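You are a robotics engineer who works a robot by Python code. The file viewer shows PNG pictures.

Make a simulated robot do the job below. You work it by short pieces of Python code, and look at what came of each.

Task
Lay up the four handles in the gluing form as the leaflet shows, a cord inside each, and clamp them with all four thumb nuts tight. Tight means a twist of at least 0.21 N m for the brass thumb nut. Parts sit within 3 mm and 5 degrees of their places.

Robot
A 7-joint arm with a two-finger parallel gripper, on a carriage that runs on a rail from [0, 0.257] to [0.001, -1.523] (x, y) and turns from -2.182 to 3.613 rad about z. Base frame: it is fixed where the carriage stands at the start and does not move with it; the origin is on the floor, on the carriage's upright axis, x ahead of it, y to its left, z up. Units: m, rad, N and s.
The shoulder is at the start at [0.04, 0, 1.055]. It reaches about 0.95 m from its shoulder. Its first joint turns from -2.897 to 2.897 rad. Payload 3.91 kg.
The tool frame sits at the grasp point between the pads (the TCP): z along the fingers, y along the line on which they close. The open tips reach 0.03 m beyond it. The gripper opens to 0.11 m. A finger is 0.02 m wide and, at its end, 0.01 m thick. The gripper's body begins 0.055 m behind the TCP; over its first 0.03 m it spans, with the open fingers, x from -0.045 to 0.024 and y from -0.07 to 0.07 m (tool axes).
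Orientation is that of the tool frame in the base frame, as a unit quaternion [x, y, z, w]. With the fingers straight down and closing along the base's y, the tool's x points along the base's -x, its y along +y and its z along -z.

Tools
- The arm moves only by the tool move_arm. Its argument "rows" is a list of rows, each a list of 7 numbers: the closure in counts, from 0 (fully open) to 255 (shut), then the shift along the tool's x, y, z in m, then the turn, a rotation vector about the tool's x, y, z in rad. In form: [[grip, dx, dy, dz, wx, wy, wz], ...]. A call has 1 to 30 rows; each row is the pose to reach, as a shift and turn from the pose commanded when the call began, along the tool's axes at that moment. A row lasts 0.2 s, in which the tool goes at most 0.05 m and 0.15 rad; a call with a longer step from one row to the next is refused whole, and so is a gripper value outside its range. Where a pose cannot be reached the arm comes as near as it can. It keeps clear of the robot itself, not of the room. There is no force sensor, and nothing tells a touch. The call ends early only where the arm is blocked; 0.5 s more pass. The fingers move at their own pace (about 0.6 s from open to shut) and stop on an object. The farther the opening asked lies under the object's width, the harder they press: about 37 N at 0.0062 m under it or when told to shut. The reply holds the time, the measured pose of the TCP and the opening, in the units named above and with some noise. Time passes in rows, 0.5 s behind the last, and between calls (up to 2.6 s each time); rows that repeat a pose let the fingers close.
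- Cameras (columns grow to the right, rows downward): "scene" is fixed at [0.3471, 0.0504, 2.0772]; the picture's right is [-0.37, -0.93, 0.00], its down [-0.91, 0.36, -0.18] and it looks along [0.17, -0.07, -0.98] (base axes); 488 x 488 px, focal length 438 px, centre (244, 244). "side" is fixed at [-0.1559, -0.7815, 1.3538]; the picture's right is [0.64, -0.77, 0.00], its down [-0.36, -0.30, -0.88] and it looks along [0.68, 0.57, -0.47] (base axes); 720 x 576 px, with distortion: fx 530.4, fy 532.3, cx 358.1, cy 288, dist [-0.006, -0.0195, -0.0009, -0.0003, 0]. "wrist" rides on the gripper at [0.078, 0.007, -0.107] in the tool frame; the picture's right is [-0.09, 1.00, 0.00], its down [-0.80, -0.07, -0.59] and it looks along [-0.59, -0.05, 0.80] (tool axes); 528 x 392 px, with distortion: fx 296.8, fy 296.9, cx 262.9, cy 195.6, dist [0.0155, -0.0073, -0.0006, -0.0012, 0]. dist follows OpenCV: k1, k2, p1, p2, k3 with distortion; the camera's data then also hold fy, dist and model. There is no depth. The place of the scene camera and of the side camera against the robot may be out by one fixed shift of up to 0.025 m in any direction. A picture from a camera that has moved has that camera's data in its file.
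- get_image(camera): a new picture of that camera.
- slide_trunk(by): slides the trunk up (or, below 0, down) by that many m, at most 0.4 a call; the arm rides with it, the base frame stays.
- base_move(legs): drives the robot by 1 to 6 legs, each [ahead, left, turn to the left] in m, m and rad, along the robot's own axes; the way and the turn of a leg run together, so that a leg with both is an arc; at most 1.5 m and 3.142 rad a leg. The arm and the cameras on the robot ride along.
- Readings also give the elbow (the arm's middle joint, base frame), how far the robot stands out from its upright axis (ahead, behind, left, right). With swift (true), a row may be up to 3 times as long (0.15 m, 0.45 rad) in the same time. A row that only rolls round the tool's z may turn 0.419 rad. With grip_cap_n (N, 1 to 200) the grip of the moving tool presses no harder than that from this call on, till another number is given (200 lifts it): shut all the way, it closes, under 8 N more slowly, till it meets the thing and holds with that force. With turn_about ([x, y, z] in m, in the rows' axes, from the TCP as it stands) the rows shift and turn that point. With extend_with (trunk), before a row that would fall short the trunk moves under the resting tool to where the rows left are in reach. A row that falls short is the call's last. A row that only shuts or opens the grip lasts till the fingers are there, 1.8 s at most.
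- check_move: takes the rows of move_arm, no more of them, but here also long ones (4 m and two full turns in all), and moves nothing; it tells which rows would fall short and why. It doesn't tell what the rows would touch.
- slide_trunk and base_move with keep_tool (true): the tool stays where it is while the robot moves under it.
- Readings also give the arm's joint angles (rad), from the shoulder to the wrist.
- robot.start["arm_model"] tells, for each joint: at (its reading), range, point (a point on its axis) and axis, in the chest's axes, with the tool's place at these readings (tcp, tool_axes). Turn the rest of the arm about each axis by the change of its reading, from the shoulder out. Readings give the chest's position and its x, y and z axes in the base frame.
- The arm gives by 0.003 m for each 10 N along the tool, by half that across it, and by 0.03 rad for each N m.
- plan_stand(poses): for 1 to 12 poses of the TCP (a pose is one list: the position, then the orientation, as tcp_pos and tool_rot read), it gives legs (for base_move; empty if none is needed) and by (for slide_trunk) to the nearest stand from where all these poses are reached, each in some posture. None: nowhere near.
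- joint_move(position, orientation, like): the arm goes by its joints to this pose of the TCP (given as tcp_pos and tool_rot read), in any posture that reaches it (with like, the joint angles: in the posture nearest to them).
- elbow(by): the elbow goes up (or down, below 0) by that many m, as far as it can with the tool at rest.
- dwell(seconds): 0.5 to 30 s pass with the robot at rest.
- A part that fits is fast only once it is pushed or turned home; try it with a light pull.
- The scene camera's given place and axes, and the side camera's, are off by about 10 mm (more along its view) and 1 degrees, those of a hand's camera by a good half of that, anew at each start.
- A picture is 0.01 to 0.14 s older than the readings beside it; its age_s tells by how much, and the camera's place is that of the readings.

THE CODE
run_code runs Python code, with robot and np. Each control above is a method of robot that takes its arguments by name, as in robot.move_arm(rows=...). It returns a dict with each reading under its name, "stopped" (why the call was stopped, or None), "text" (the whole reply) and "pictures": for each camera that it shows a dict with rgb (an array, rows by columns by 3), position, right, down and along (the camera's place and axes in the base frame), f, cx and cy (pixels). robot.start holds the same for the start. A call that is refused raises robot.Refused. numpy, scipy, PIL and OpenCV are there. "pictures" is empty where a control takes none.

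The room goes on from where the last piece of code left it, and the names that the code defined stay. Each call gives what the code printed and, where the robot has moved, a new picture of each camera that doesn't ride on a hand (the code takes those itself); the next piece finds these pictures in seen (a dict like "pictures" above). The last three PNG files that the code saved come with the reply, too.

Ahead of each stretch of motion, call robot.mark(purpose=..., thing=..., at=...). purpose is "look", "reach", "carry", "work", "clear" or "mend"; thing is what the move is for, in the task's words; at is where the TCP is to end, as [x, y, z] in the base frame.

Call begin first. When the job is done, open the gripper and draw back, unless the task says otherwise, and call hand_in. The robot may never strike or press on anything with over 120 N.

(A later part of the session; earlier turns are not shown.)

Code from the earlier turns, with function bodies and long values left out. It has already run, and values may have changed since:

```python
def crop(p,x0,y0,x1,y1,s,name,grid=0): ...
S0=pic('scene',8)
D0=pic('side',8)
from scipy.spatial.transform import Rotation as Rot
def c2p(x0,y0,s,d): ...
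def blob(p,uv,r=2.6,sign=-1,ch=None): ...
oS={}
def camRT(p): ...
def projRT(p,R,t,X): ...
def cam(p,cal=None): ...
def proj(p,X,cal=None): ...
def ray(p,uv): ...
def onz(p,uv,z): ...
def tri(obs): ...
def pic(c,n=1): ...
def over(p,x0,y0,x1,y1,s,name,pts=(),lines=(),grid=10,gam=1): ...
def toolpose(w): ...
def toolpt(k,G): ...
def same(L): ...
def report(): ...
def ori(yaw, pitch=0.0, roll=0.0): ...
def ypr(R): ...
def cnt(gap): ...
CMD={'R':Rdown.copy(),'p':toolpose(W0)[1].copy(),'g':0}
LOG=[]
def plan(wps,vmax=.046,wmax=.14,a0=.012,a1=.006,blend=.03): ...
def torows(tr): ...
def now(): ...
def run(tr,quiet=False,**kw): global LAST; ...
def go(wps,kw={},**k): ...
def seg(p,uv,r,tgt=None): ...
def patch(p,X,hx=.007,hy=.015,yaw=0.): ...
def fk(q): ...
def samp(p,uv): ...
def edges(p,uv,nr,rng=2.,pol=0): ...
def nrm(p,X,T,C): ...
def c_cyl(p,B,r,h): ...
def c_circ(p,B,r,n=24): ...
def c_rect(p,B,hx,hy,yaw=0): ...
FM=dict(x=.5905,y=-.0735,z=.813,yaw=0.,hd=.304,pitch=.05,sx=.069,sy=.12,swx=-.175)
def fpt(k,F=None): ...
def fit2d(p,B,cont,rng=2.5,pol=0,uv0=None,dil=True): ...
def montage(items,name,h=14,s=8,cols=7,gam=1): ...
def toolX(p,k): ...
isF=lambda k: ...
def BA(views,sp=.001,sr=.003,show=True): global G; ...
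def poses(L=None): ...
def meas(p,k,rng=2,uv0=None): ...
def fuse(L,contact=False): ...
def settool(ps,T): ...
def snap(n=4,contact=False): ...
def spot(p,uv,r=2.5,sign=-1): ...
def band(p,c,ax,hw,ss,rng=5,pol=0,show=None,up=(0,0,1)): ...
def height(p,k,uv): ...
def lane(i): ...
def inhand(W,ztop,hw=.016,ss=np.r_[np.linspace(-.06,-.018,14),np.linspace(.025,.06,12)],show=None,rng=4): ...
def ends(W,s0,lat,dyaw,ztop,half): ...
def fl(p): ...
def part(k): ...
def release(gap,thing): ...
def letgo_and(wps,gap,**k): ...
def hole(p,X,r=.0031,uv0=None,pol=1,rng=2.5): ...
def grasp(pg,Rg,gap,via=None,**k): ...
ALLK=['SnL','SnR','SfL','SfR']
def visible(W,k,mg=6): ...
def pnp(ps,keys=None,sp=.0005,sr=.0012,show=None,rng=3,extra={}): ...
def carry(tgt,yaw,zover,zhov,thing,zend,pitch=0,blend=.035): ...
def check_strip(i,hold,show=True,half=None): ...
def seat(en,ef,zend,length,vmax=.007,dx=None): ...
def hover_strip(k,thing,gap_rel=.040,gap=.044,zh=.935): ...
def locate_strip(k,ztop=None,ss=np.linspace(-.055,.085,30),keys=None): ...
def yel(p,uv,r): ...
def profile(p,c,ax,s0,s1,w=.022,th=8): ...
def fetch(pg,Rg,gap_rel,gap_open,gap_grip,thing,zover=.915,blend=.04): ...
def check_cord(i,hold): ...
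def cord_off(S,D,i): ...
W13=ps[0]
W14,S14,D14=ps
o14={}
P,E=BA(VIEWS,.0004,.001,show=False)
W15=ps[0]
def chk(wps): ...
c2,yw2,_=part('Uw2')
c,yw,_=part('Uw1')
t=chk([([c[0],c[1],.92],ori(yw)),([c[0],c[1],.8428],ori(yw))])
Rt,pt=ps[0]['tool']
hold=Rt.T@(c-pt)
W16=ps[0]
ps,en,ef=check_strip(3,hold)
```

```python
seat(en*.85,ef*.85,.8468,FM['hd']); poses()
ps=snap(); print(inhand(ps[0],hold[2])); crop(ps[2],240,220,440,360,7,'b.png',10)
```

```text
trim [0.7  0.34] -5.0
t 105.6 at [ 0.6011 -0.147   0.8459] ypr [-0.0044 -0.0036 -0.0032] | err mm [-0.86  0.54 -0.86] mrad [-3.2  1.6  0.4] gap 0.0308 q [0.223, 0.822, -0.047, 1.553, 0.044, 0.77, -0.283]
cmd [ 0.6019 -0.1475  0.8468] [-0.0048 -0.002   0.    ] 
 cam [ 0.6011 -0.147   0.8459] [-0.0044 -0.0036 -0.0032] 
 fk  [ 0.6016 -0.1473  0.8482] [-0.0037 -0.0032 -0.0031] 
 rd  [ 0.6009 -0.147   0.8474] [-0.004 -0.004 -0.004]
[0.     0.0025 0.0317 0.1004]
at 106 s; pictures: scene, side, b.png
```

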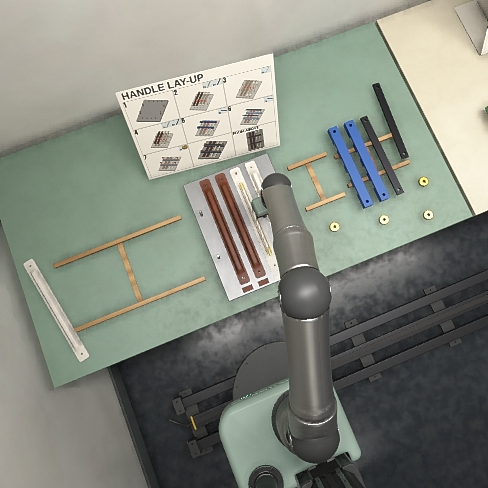

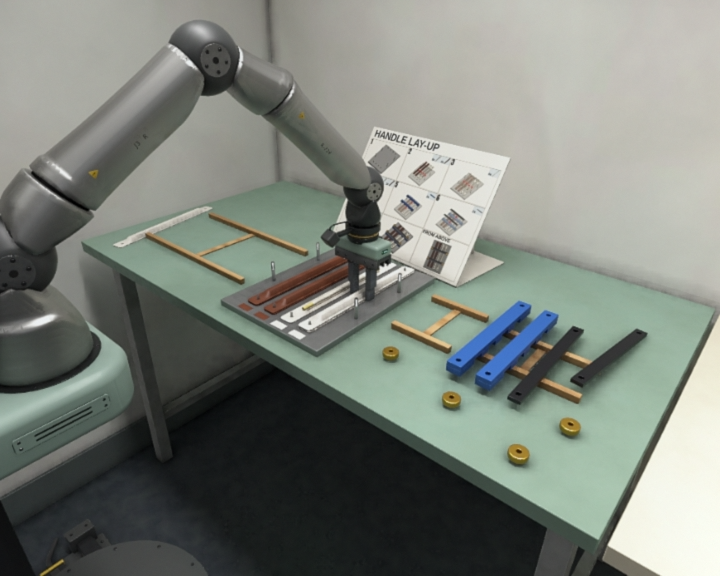

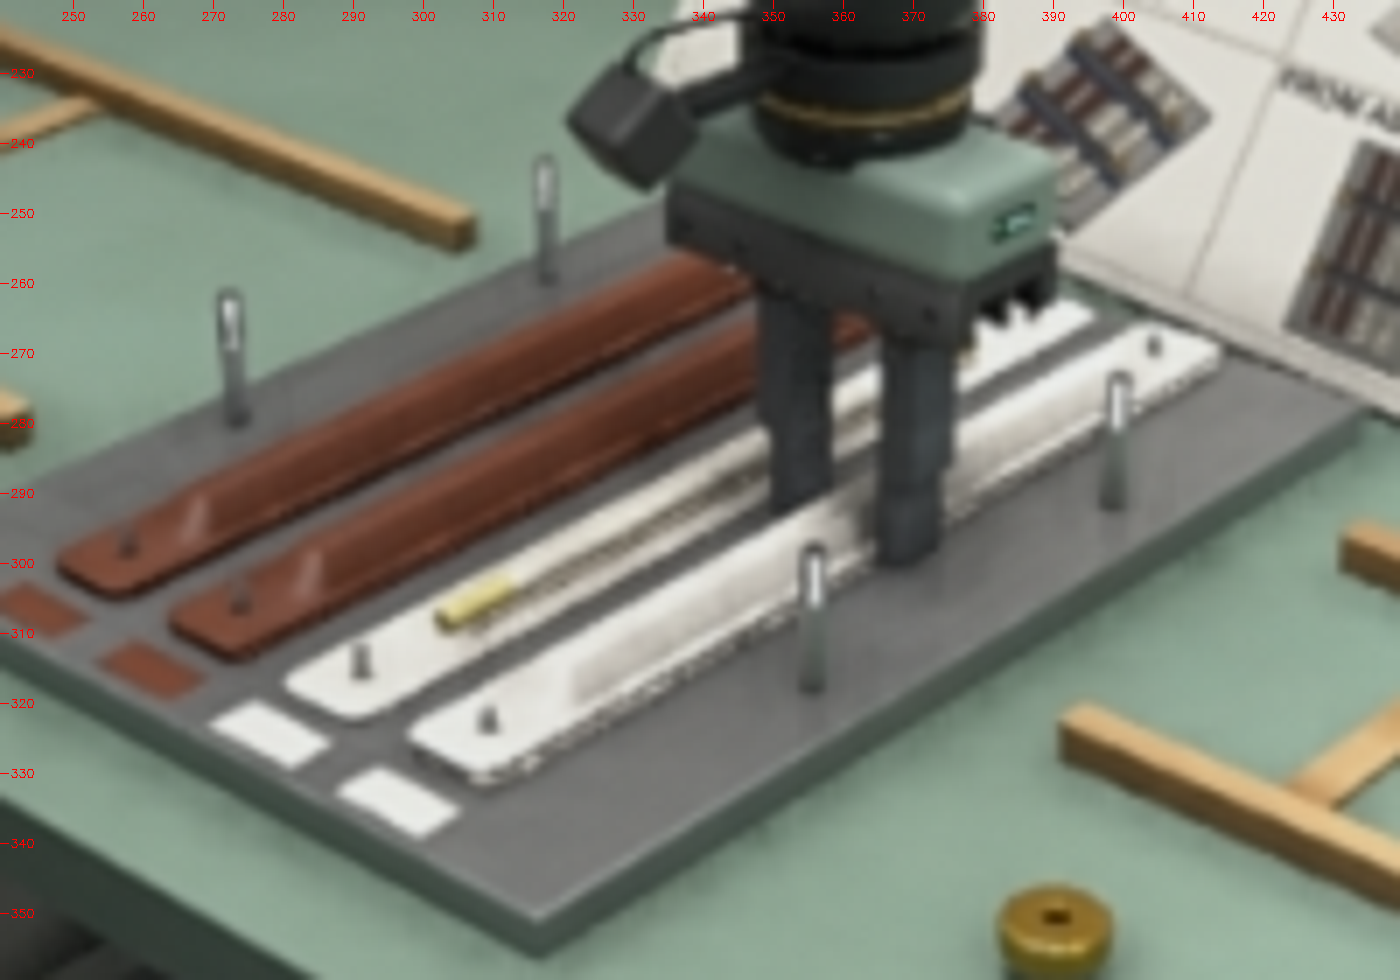

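```python
zt=.798
print('table left edge',onz(S0,(54,386),zt),onz(S0,(2,262),zt),onz(W16,(527,197),zt),onz(W16,(492,262),zt))
print('wall foot',onz(S0,(112,372),0),onz(S0,(156,484),0), 'skirting top',onz(S0,(109,372),.1),onz(S0,(150,484),.1))
print('back edge',onz(S0,(2,155),zt),onz(S0,(375,22),zt))
crop(S0,0,330,240,488,6,'a.png',20); crop(D0,30,120,320,470,4,'b.png',20)
uv=hole(W15,P['Uw2f'],rng=4)[0]; print(uv,proj(W15,P['Uw2f']),tri([(W15,uv),(W14,o14['Uw2f']),(S0,oS['Uw2f'])]),P['Uw2f'])
c2,yw2,_=part('Uw2'); d2=P['Uw2f']-P['Uw2n']
for W,ss in((W14,np.linspace(.05,.13,20)),(W15,np.linspace(.06,.12,20)),(W16,np.linspace(-.05,.07,25))): print(np.array(band(W,c2,d2,.016,ss,rng=4)))
print(robot.plan_stand(poses=[fl(np.r_[c2[:2],z,Rot.from_matrix(ori(yw2)).as_quat()]) for z in(.83,.92)]+[fl(np.r_[lane(2)[:2],.847,Rot.from_matrix(ori(0)).as_quat()])])['text'])
```

```text
table left edge [0.3654 0.6145 0.798 ] [0.7617 0.6482 0.798 ] [0.6315 0.6155 0.798 ] [0.6955 0.6132 0.798 ]
wall foot [0.3404 0.6882 0.    ] [-0.1858  0.6656  0.    ] skirting top [0.3453 0.6705 0.1   ] [-0.1513  0.6602  0.1   ]
back edge [1.0839 0.5515 0.798 ] [ 1.0733 -0.7251  0.798 ]
[511.9802 271.772 ] [[512.8592 272.1394]] [0.7202 0.5737 0.8002] [0.7197 0.5733 0.8008]
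[-0.0005  0.0041  0.032   0.0851]
[0.0058 0.0034 0.0459 0.0659]
[-0.0009  0.0014  0.0319  0.1081]
legs: [[-0.0001, 0.2612, 0.0]]
by: 0.0
at 106 s; pictures: scene, side, a.png, b.png
```

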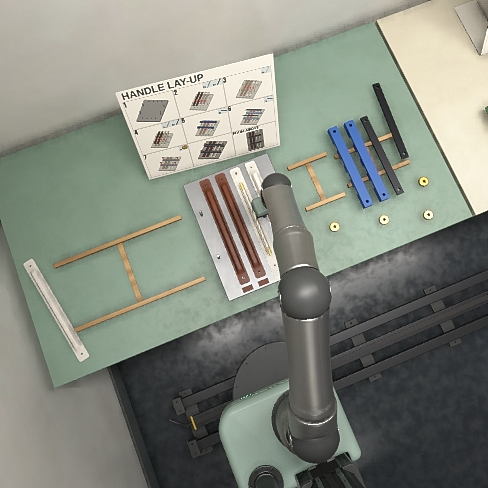

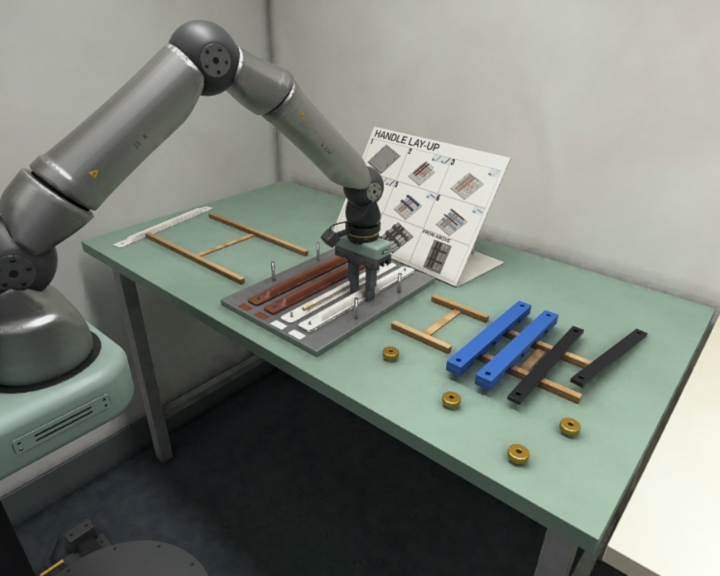

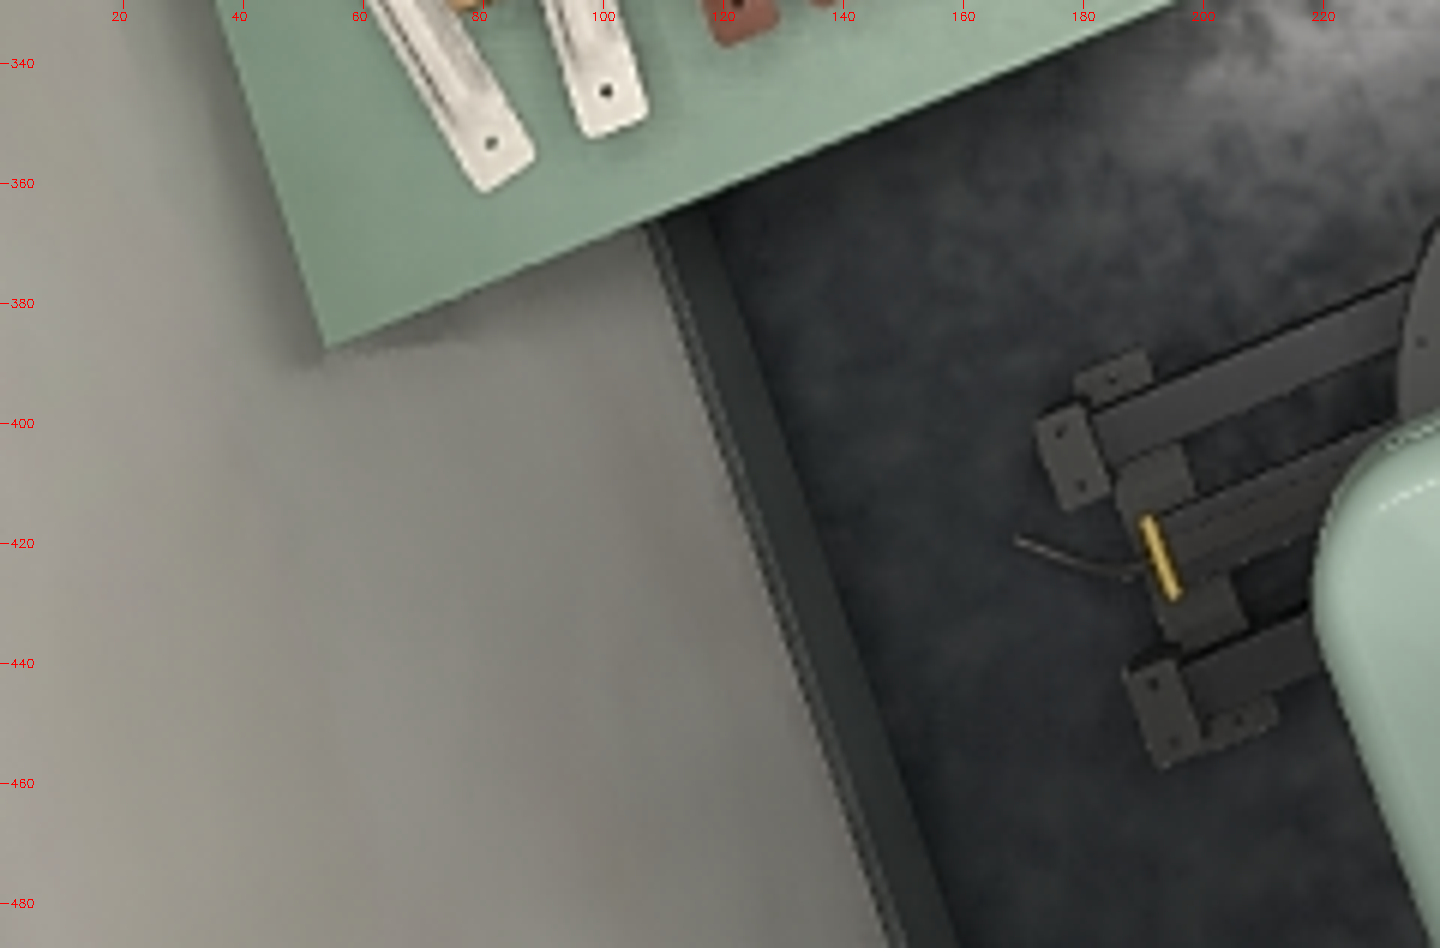

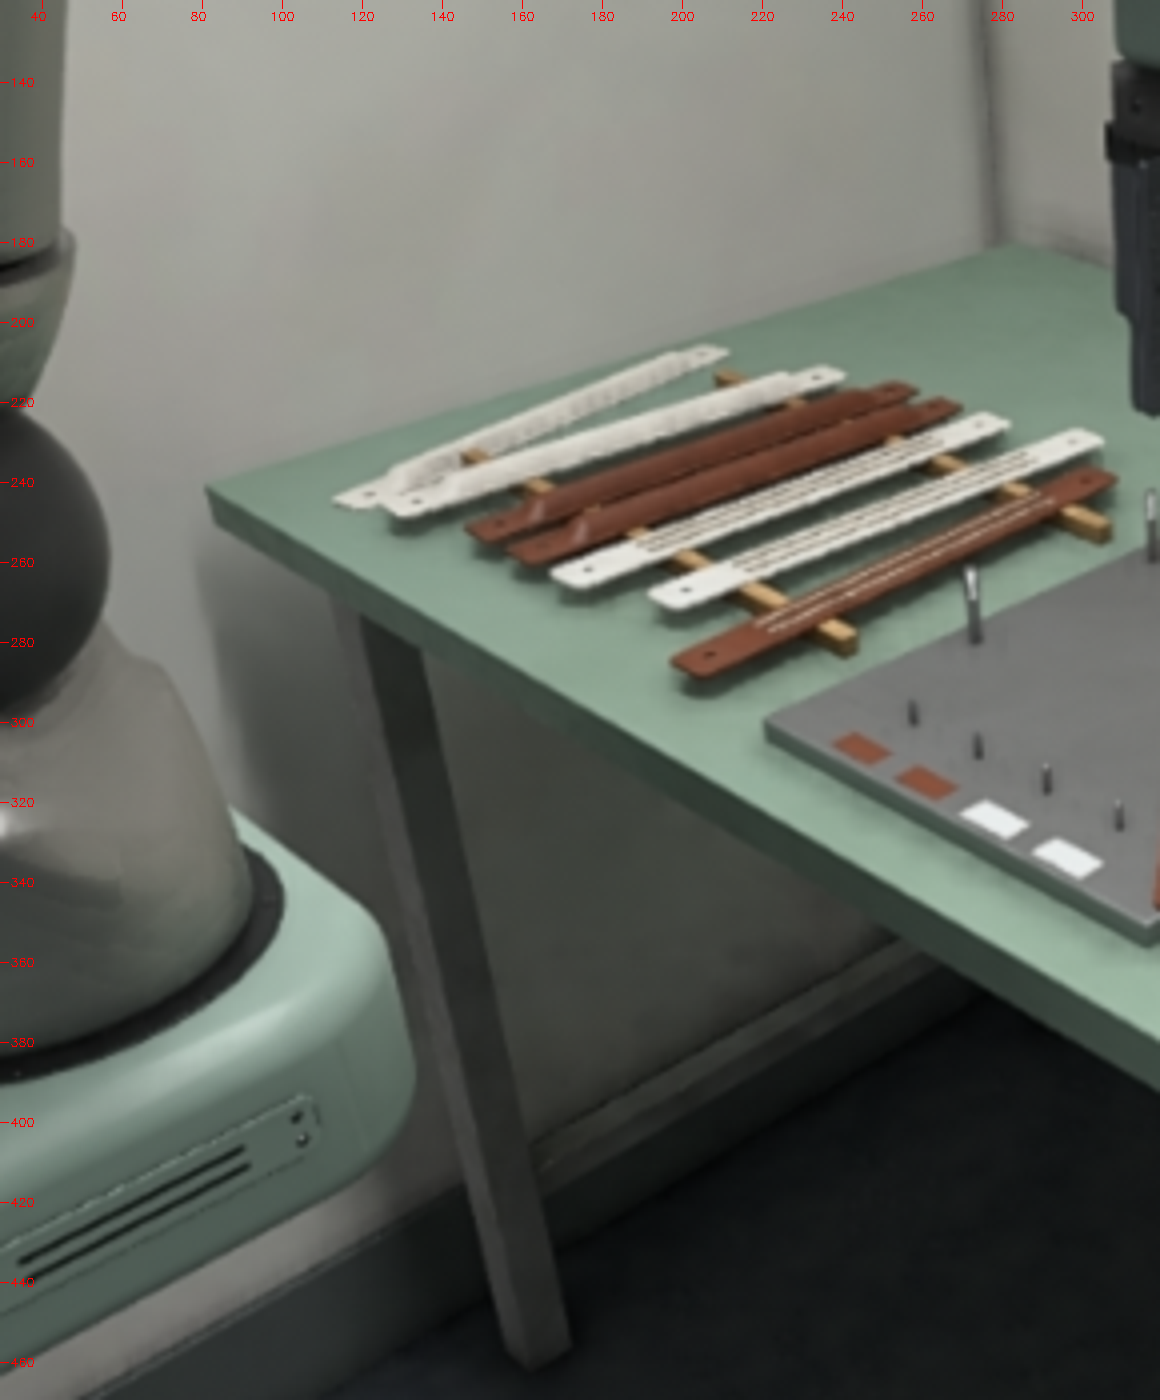

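```python
BASE=np.zeros(3); _fk=fk
def fk(q):
    R,p=_fk(q); Z=Rot.from_euler('z',BASE[2]).as_matrix(); return Z@R,Z@p+[BASE[0],BASE[1],0]
def drive(dy):
    global LAST
    b0=BASE.copy(); r0=np.array(LAST['robot x, y, heading'])
    r=robot.base_move(legs=[[0,float(dy),0]]); LAST=r; print(r['text'])
    BASE[:]=b0+np.array(r['robot x, y, heading'])-r0
    Z=Rot.from_euler('z',BASE[2]-b0[2]).as_matrix()
    CMD['p']=Z@(CMD['p']-[b0[0],b0[1],0])+[BASE[0],BASE[1],0]; CMD['R']=Z@CMD['R']
    R,p=now(); LOG.append((CMD['p'].copy(),CMD['R'].copy(),p,R,{k:v for k,v in r.items() if k!='pictures'})); print('BASE',BASE); poses()
robot.mark(purpose='reach',thing='second white upper strip',at=[float(c2[0]),float(c2[1]),.83])
g=cnt(.039)
letgo_and([([*CMD['p'][:2],.925],CMD['R'],g),([.595,-.085,.925],ori(.02),cnt(.044))],.039,blend=.04)
drive(.12)
ps=snap(); pnp(ps,ALLK,sp=.002,sr=.002); crop(ps[0],0,0,528,280,3,'a.png',20); W17=ps[0]
```

```text
t 107.9 at [ 0.5939 -0.0846  0.9248] ypr [0.0201 0.0038 0.0008] | err mm [-1.07  0.36 -0.21] mrad [ 0.9 -3.8  0.1] gap 0.0439 q [0.127, 0.653, -0.037, 1.62, 0.033, 0.866, -0.197]
clock: 109.3
tcp_pos: [0.5942, 0.0341, 0.9259]
tool_rot: [-0.01, 1.0, 0.001, 0.003]
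finger_gap: 0.0439
joint angles: [0.127, 0.653, -0.037, 1.62, 0.033, 0.866, -0.197]
elbow: [0.2978, 0.0865, 1.3351]
trunk travel left (down, up): [-0.5, 0.09]
robot x, y, heading: [0.002, 0.1192, 0.004]
stands out: [0.645, 0.209, 0.347, 1.853]
chest position: [-0.0001, 0.1196, 1.054]
chest axes: [[1.0, 0.0, 0.0], [0.0, 1.0, -0.0001], [0.0, 0.0001, 1.0]]
BASE [0.0016 0.1183 0.003 ]
cmd [0.5969 0.0351 0.925 ] [ 0.023 -0.     0.   ] 
 cam [0.5944 0.0346 0.9242] [0.0195 0.0039 0.0022] 
 fk  [0.5961 0.0349 0.9253] [0.0223 0.0036 0.002 ] 
 rd  [0.5942 0.0341 0.9259] [0.02   0.006  0.0019]
pnp ['SnL', 'SfL', 'SfR'] corr [-1.37 -0.34  0.13  1.17  0.04 -1.65] res px [ 0.04 -0.03 -0.1   0.06  0.03 -0.01] -> [0.5945 0.0345 0.9253] [0.0198 0.0039 0.0031]
at 109 s; pictures: scene, side, a.png
```

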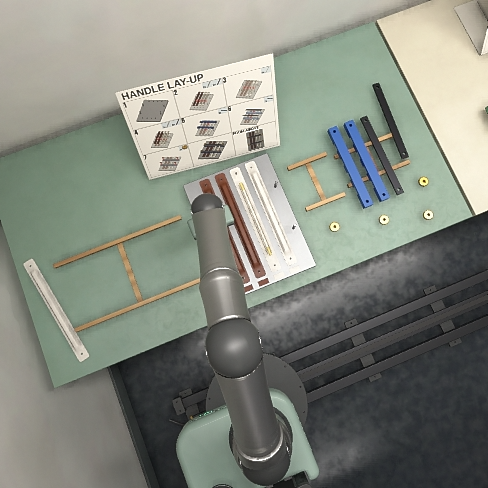

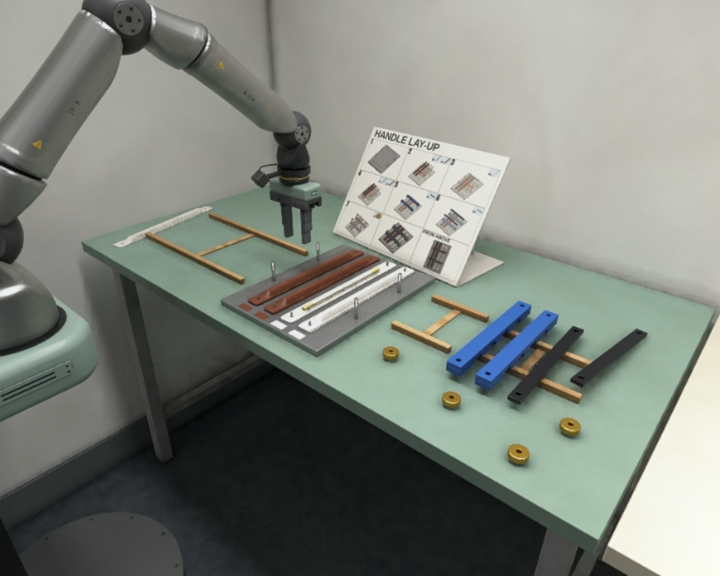

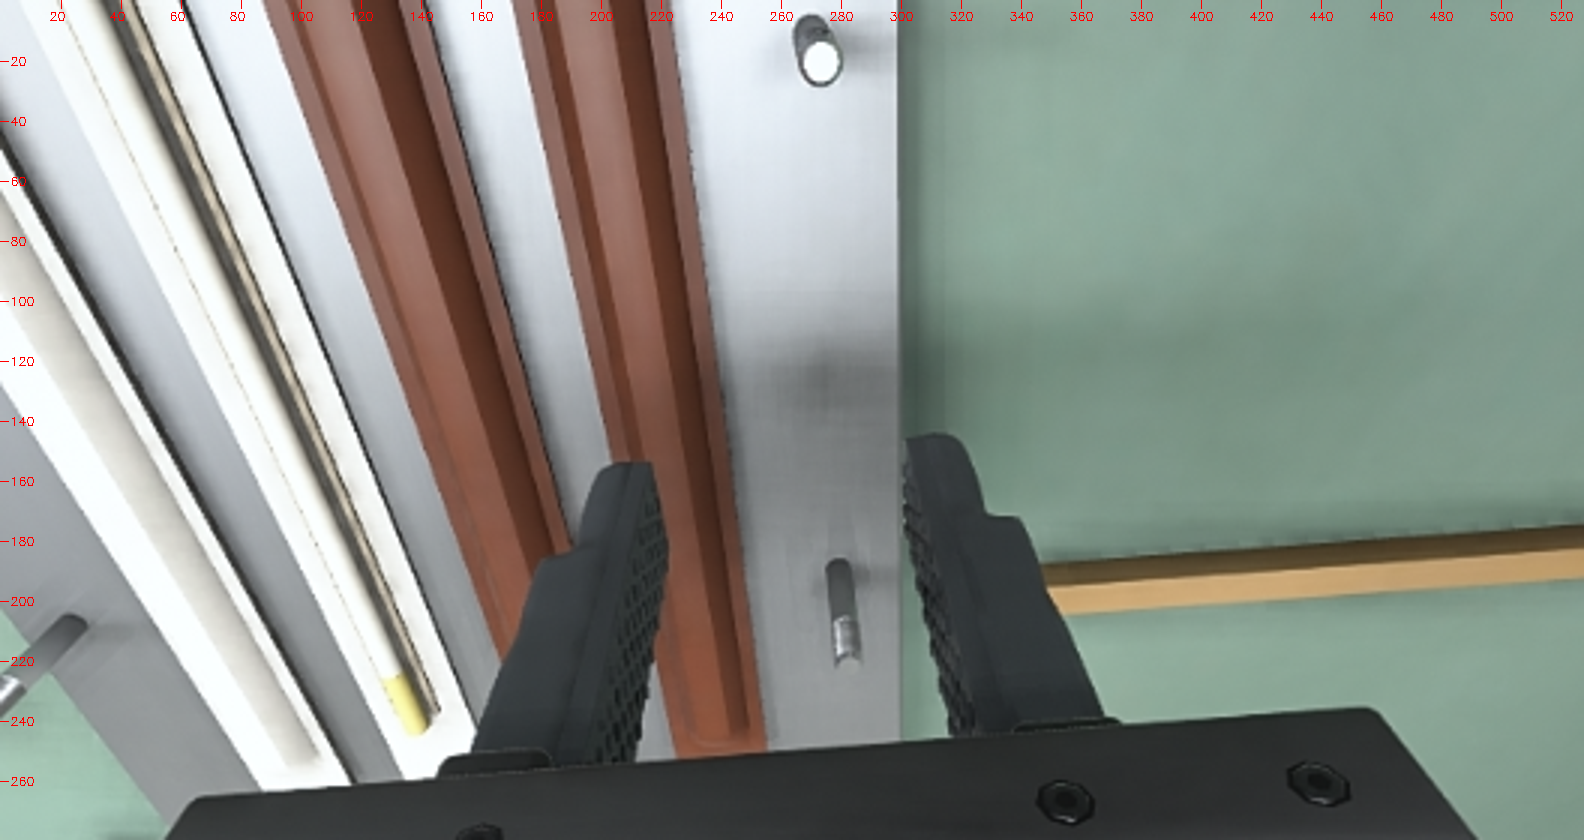

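```python
print(_fk(LAST['joint angles'])[1],W17['tool'][1])
BASE[:]=[0,.1197,0]; CMD['p']=LOG[-2][0]+[0,.1197,0]; CMD['R']=LOG[-2][1].copy()
def drive(dy):
    global LAST
    L0=LOG[-1]; b0=BASE[1]
    r=robot.base_move(legs=[[0,float(dy),0]]); LAST=r; print(r['text']); R,p=now(); pf=_fk(r['joint angles'])[1]
    est=[r['robot x, y, heading'][1],r['chest position'][1],r['tcp_pos'][1]-pf[1],p[1]-pf[1]]; BASE[1]=np.mean(est); print('base y',np.array(est))
    CMD['p']=CMD['p']+[0,BASE[1]-b0,0]
    LOG.append((CMD['p'].copy(),CMD['R'].copy(),p,R,{k:v for k,v in r.items() if k!='pictures'})); poses()
wp=[([c2[0],c2[1],.921],ori(yw2),cnt(.044))]
t=chk([(wp[0][0],wp[0][1]),([c2[0],c2[1],.829],ori(yw2))]); print(t); assert 'every row' in t
go(wp); poses()
ps,c,yw=locate_strip('Uw2',.8005); print(c,yw); crop(ps[0],0,0,528,280,3,'a.png',20); W18=ps[0]
```

```text
[ 0.5943 -0.0851  0.9253] [0.5945 0.0345 0.9253]
every row is in reach
t 113.0 at [0.5714 0.544  0.9211] ypr [0.1965 0.0017 0.0007] | err mm [0.85 0.64 0.13] mrad [ 1.1 -1.5 -1.6] gap 0.0439 q [-0.656, 0.965, 0.037, 1.028, -0.035, 1.145, 0.496]
cmd [0.5706 0.5434 0.921 ] [ 0.1981 -0.      0.    ] 
 cam [0.5714 0.544  0.9211] [0.1965 0.0017 0.0007] 
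 fk  [0.5705 0.5429 0.9224] [0.1954 0.0044 0.0006] 
 rd  [0.5693 0.5445 0.9218] [0.1944 0.0062 0.0014]
no marks [0.5705 0.5434 0.9218] [0.1955 0.0041 0.0007]
far hole along -0.08 side -0.19 dil -0.04684440791440974
prior [0.5706 0.5434 0.8005] 0.19811503907880446 band [0.0004 0.0019 0.032  0.1019]
[0.5705 0.5437 0.8005] 0.20004998827868037
at 113 s; pictures: scene, side, a.png
```

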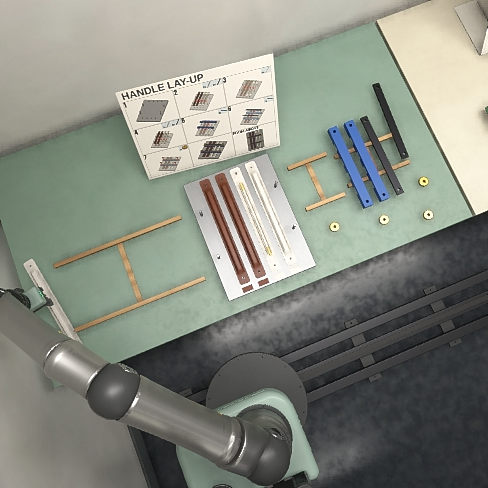

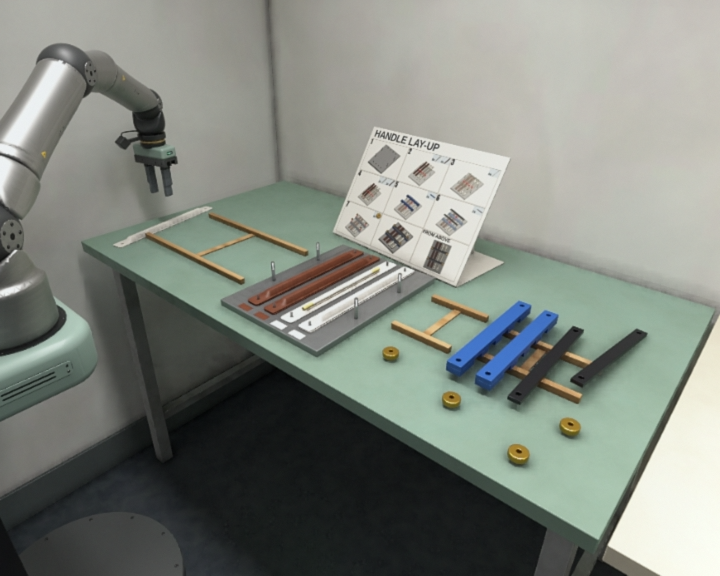

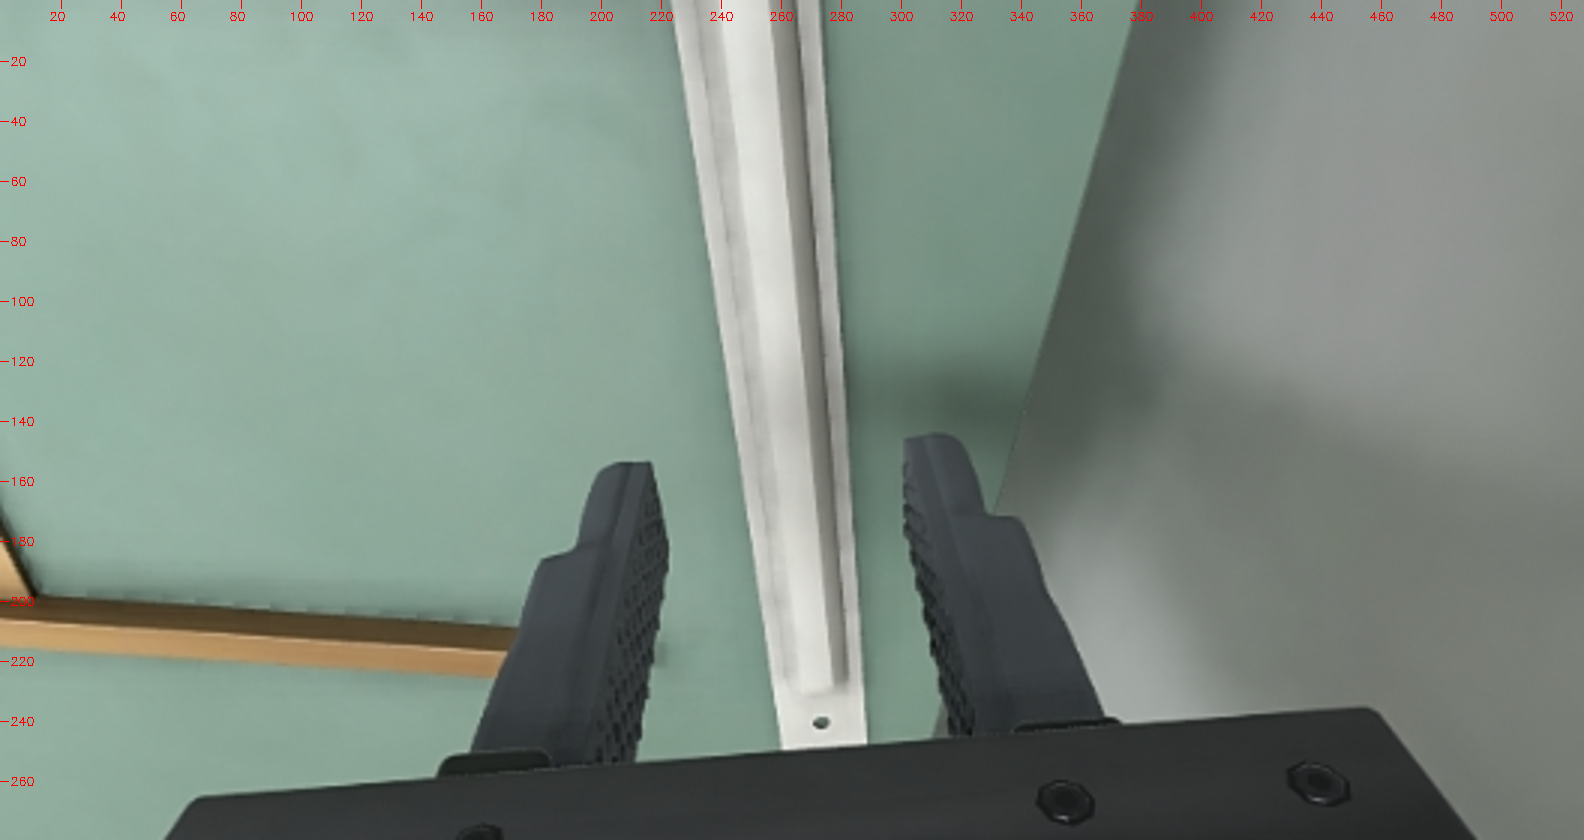

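```python
grasp([c[0],c[1],.8287],ori(yw+.002,-.002),.027); poses()
ps=snap(contact=True); Rt,pt=ps[0]['tool']; hold=Rt.T@(c-pt); print('hold',hold,inhand(ps[0],hold[2]))
crop(ps[0],0,0,528,280,2,'a.png',20)
```

```text
t 115.2 at [0.5708 0.546  0.828 ] ypr [0.2053 0.0027 0.0003] | err mm [ 0.31  2.25 -0.69] mrad [ 1.2 -4.5  3.2] gap 0.0312 q [-0.656, 1.093, 0.035, 1.044, -0.04, 1.004, 0.49]
cmd [0.5705 0.5437 0.8287] [ 0.202 -0.002 -0.   ] 
 cam [0.5708 0.546  0.828 ] [0.2053 0.0027 0.0003] 
 fk  [0.5715 0.5426 0.8301] [ 0.2036  0.0023 -0.0018] 
 rd  [0.571  0.5438 0.8295] [ 0.2043  0.002  -0.0002]
hold [0.0008 0.0006 0.0292] [ 0.     -0.0042  0.032   0.1074]
at 115 s; pictures: scene, side, a.png
```

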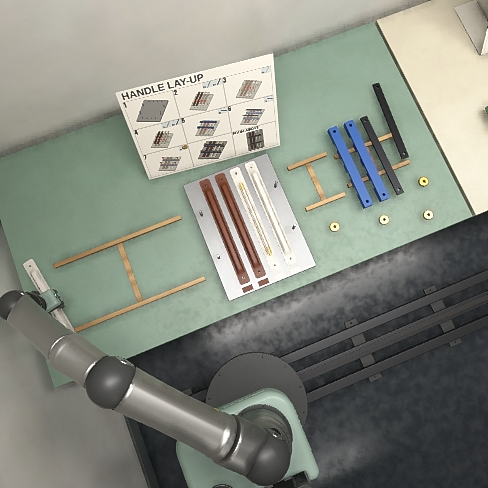

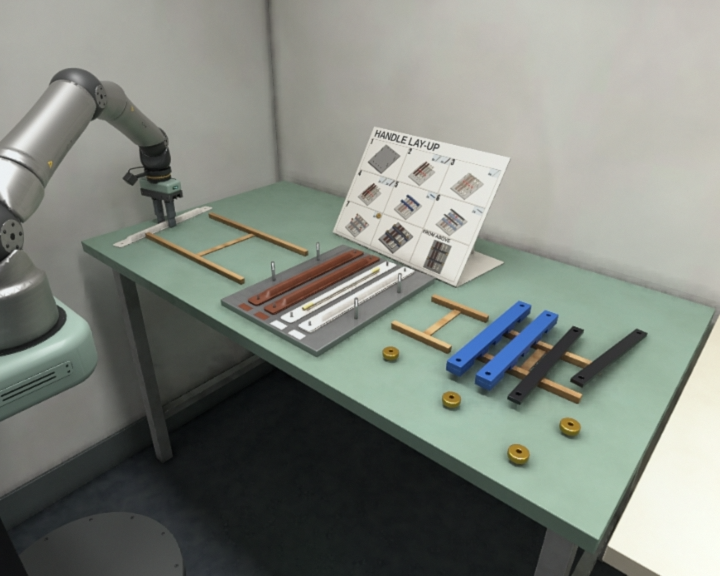

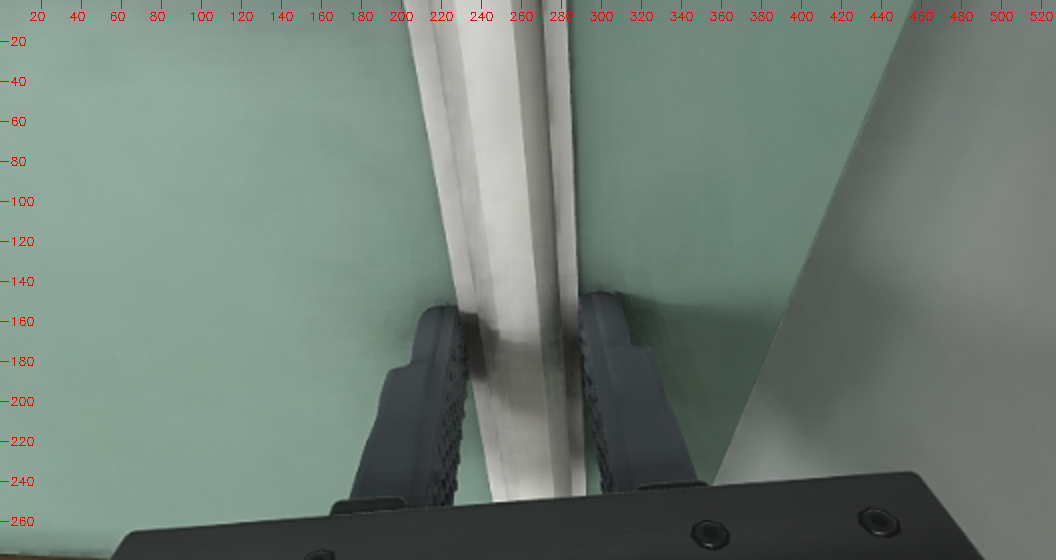

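```python
carry(lane(2)+[hold[0]-.0002,0,0],FM['yaw']+.001,.925,.8655,'second white upper strip',.847); poses()
ps,en,ef=check_strip(2,hold)
print([np.round(band(ps[0],lane(i)+[0,0,.0055],[1,FM['yaw'],0],.016,np.linspace(-.05,-.01,12),rng=2),4) for i in (1,3)])
```

```text
t 120.1 at [ 0.6012 -0.0962  0.8649] ypr [ 0.0046  0.0029 -0.0027] | err mm [-0.79  1.59 -0.55] mrad [-2.7 -2.9  2.4] gap 0.0312 q [0.344, 0.834, -0.038, 1.464, 0.037, 0.84, -0.398]
cmd [ 0.602  -0.0978  0.8655] [ 0.0022 -0.      0.    ] 
 cam [ 0.6012 -0.0962  0.8649] [ 0.0046  0.0029 -0.0027] 
 fk  [ 0.6013 -0.0973  0.8664] [ 0.0039  0.0038 -0.0021] 
 rd  [ 0.6013 -0.0968  0.8668] [ 0.004  0.004 -0.002]
pnp ['SnR', 'SfL', 'SfR'] corr [-0.02  0.19 -0.33  0.04  0.06 -0.42] res px [-0.   -0.03 -0.03  0.01  0.05  0.01] -> [ 0.6015 -0.0971  0.8657] [ 0.0035  0.0034 -0.002 ]
in hand [ 0.     -0.0034  0.032   0.148 ] hole-pin mm [-0.6655  0.8525 22.9735] [-0.6653  0.5176 24.0113]
side seen-predicted px [ 0.3 -0.3]
side seen-predicted px [0.5 0.3]
scene seen-predicted px [ 0.  -1.2]
[array([0.0004, 0.0042, 0.0316, 0.0479]), array([ 0.0005, -0.0007,  0.0319,  0.1028])]
at 120 s; pictures: scene, side, m.png
```

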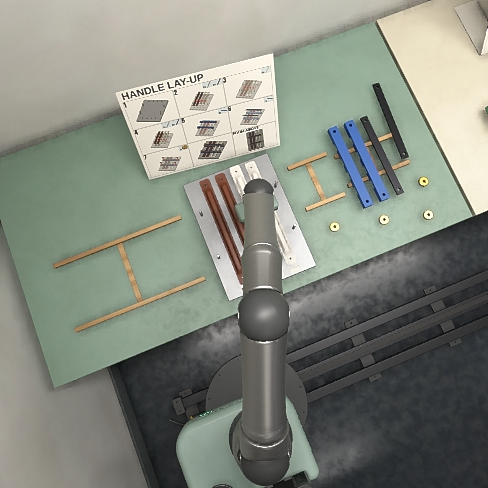

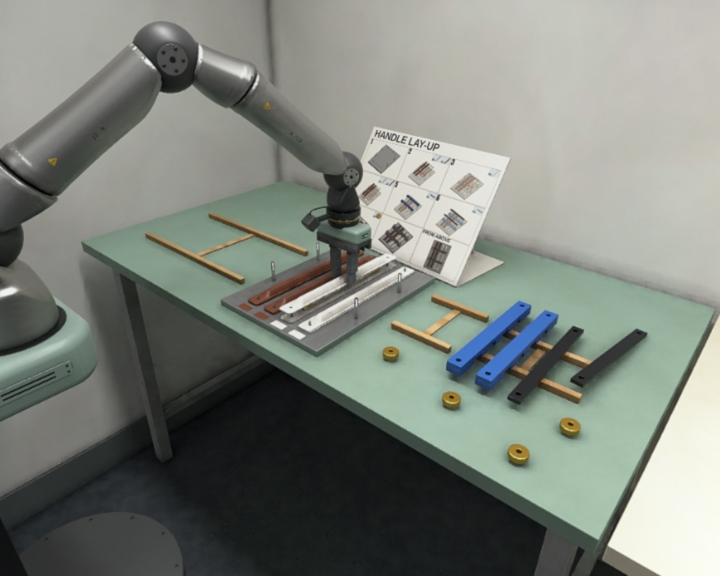

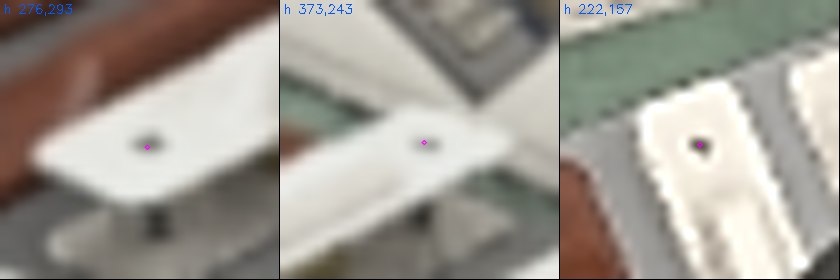

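```python
seat(en,ef,.8470,FM['hd'],dx=[-.0004,0,0]); poses()
ps=snap(); print(inhand(ps[0],hold[2])); crop(ps[2],230,220,430,350,7,'b.png',10)
o13={}
for k,r in (('B1n',.0048),('B2n',.0048),('N1',.0045)):
    uv,dl,ct=hole(W13,P[k],r,rng=5); o13[k]=uv; print(k,P[k],uv-proj(W13,P[k])[0],dl,onz(W13,uv,P[k][2]))
crop(W13,0,100,230,280,6,'a.png',10); crop(W13,365,35,460,130,12,'c.png',10)
for k in ('B1','B2','K1','K2'): print(k,part(k))
```

```text
trim [ 0.67 -0.69] 1.1
t 121.1 at [ 0.6027 -0.096   0.8464] ypr [ 0.0044  0.0016 -0.001 ] | err mm [ 0.41  2.55 -0.57] mrad [-1.  -1.6  1.1] gap 0.0312 q [0.344, 0.867, -0.037, 1.459, 0.038, 0.812, -0.398]
cmd [ 0.6023 -0.0985  0.847 ] [ 0.0033 -0.      0.    ] 
 cam [ 0.6027 -0.096   0.8464] [ 0.0044  0.0016 -0.001 ] 
 fk  [ 0.6026 -0.0974  0.848 ] [ 0.004   0.0038 -0.0022] 
 rd  [ 0.603  -0.0976  0.8467] [ 0.004  0.004 -0.002]
[-0.     -0.0038  0.032   0.1206]
B1n [ 0.5213 -0.4281  0.8322] [-0.0177 -0.612 ] 0.11375523149766334 [ 0.521  -0.4281  0.8322]
B2n [ 0.5212 -0.4832  0.8322] [ 0.3364 -0.5464] 0.14105000425197517 [ 0.5209 -0.4829  0.8322]
N1 [ 0.4889 -0.3113  0.813 ] [-0.1053 -0.6164] 0.2522971482862934 [ 0.4886 -0.3114  0.813 ]
B1 (array([ 0.6413, -0.428 ,  0.8322]), np.float64(0.001160769480735014), np.float64(0.0003006656752657132))
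B2 (array([ 0.6412, -0.4829,  0.8322]), np.float64(0.0021006725282571945), np.float64(7.447473711592791e-05))
K1 (array([ 0.6414, -0.5376,  0.8206]), np.float64(0.0017397891796496919), np.float64(0.00042305306413172955))
K2 (array([ 0.7375, -0.6135,  0.817 ]), np.float64(-0.11611326234870985), np.float64(-0.078101392060121))
at 121 s; pictures: scene, side, b.png, a.png, c.png
```

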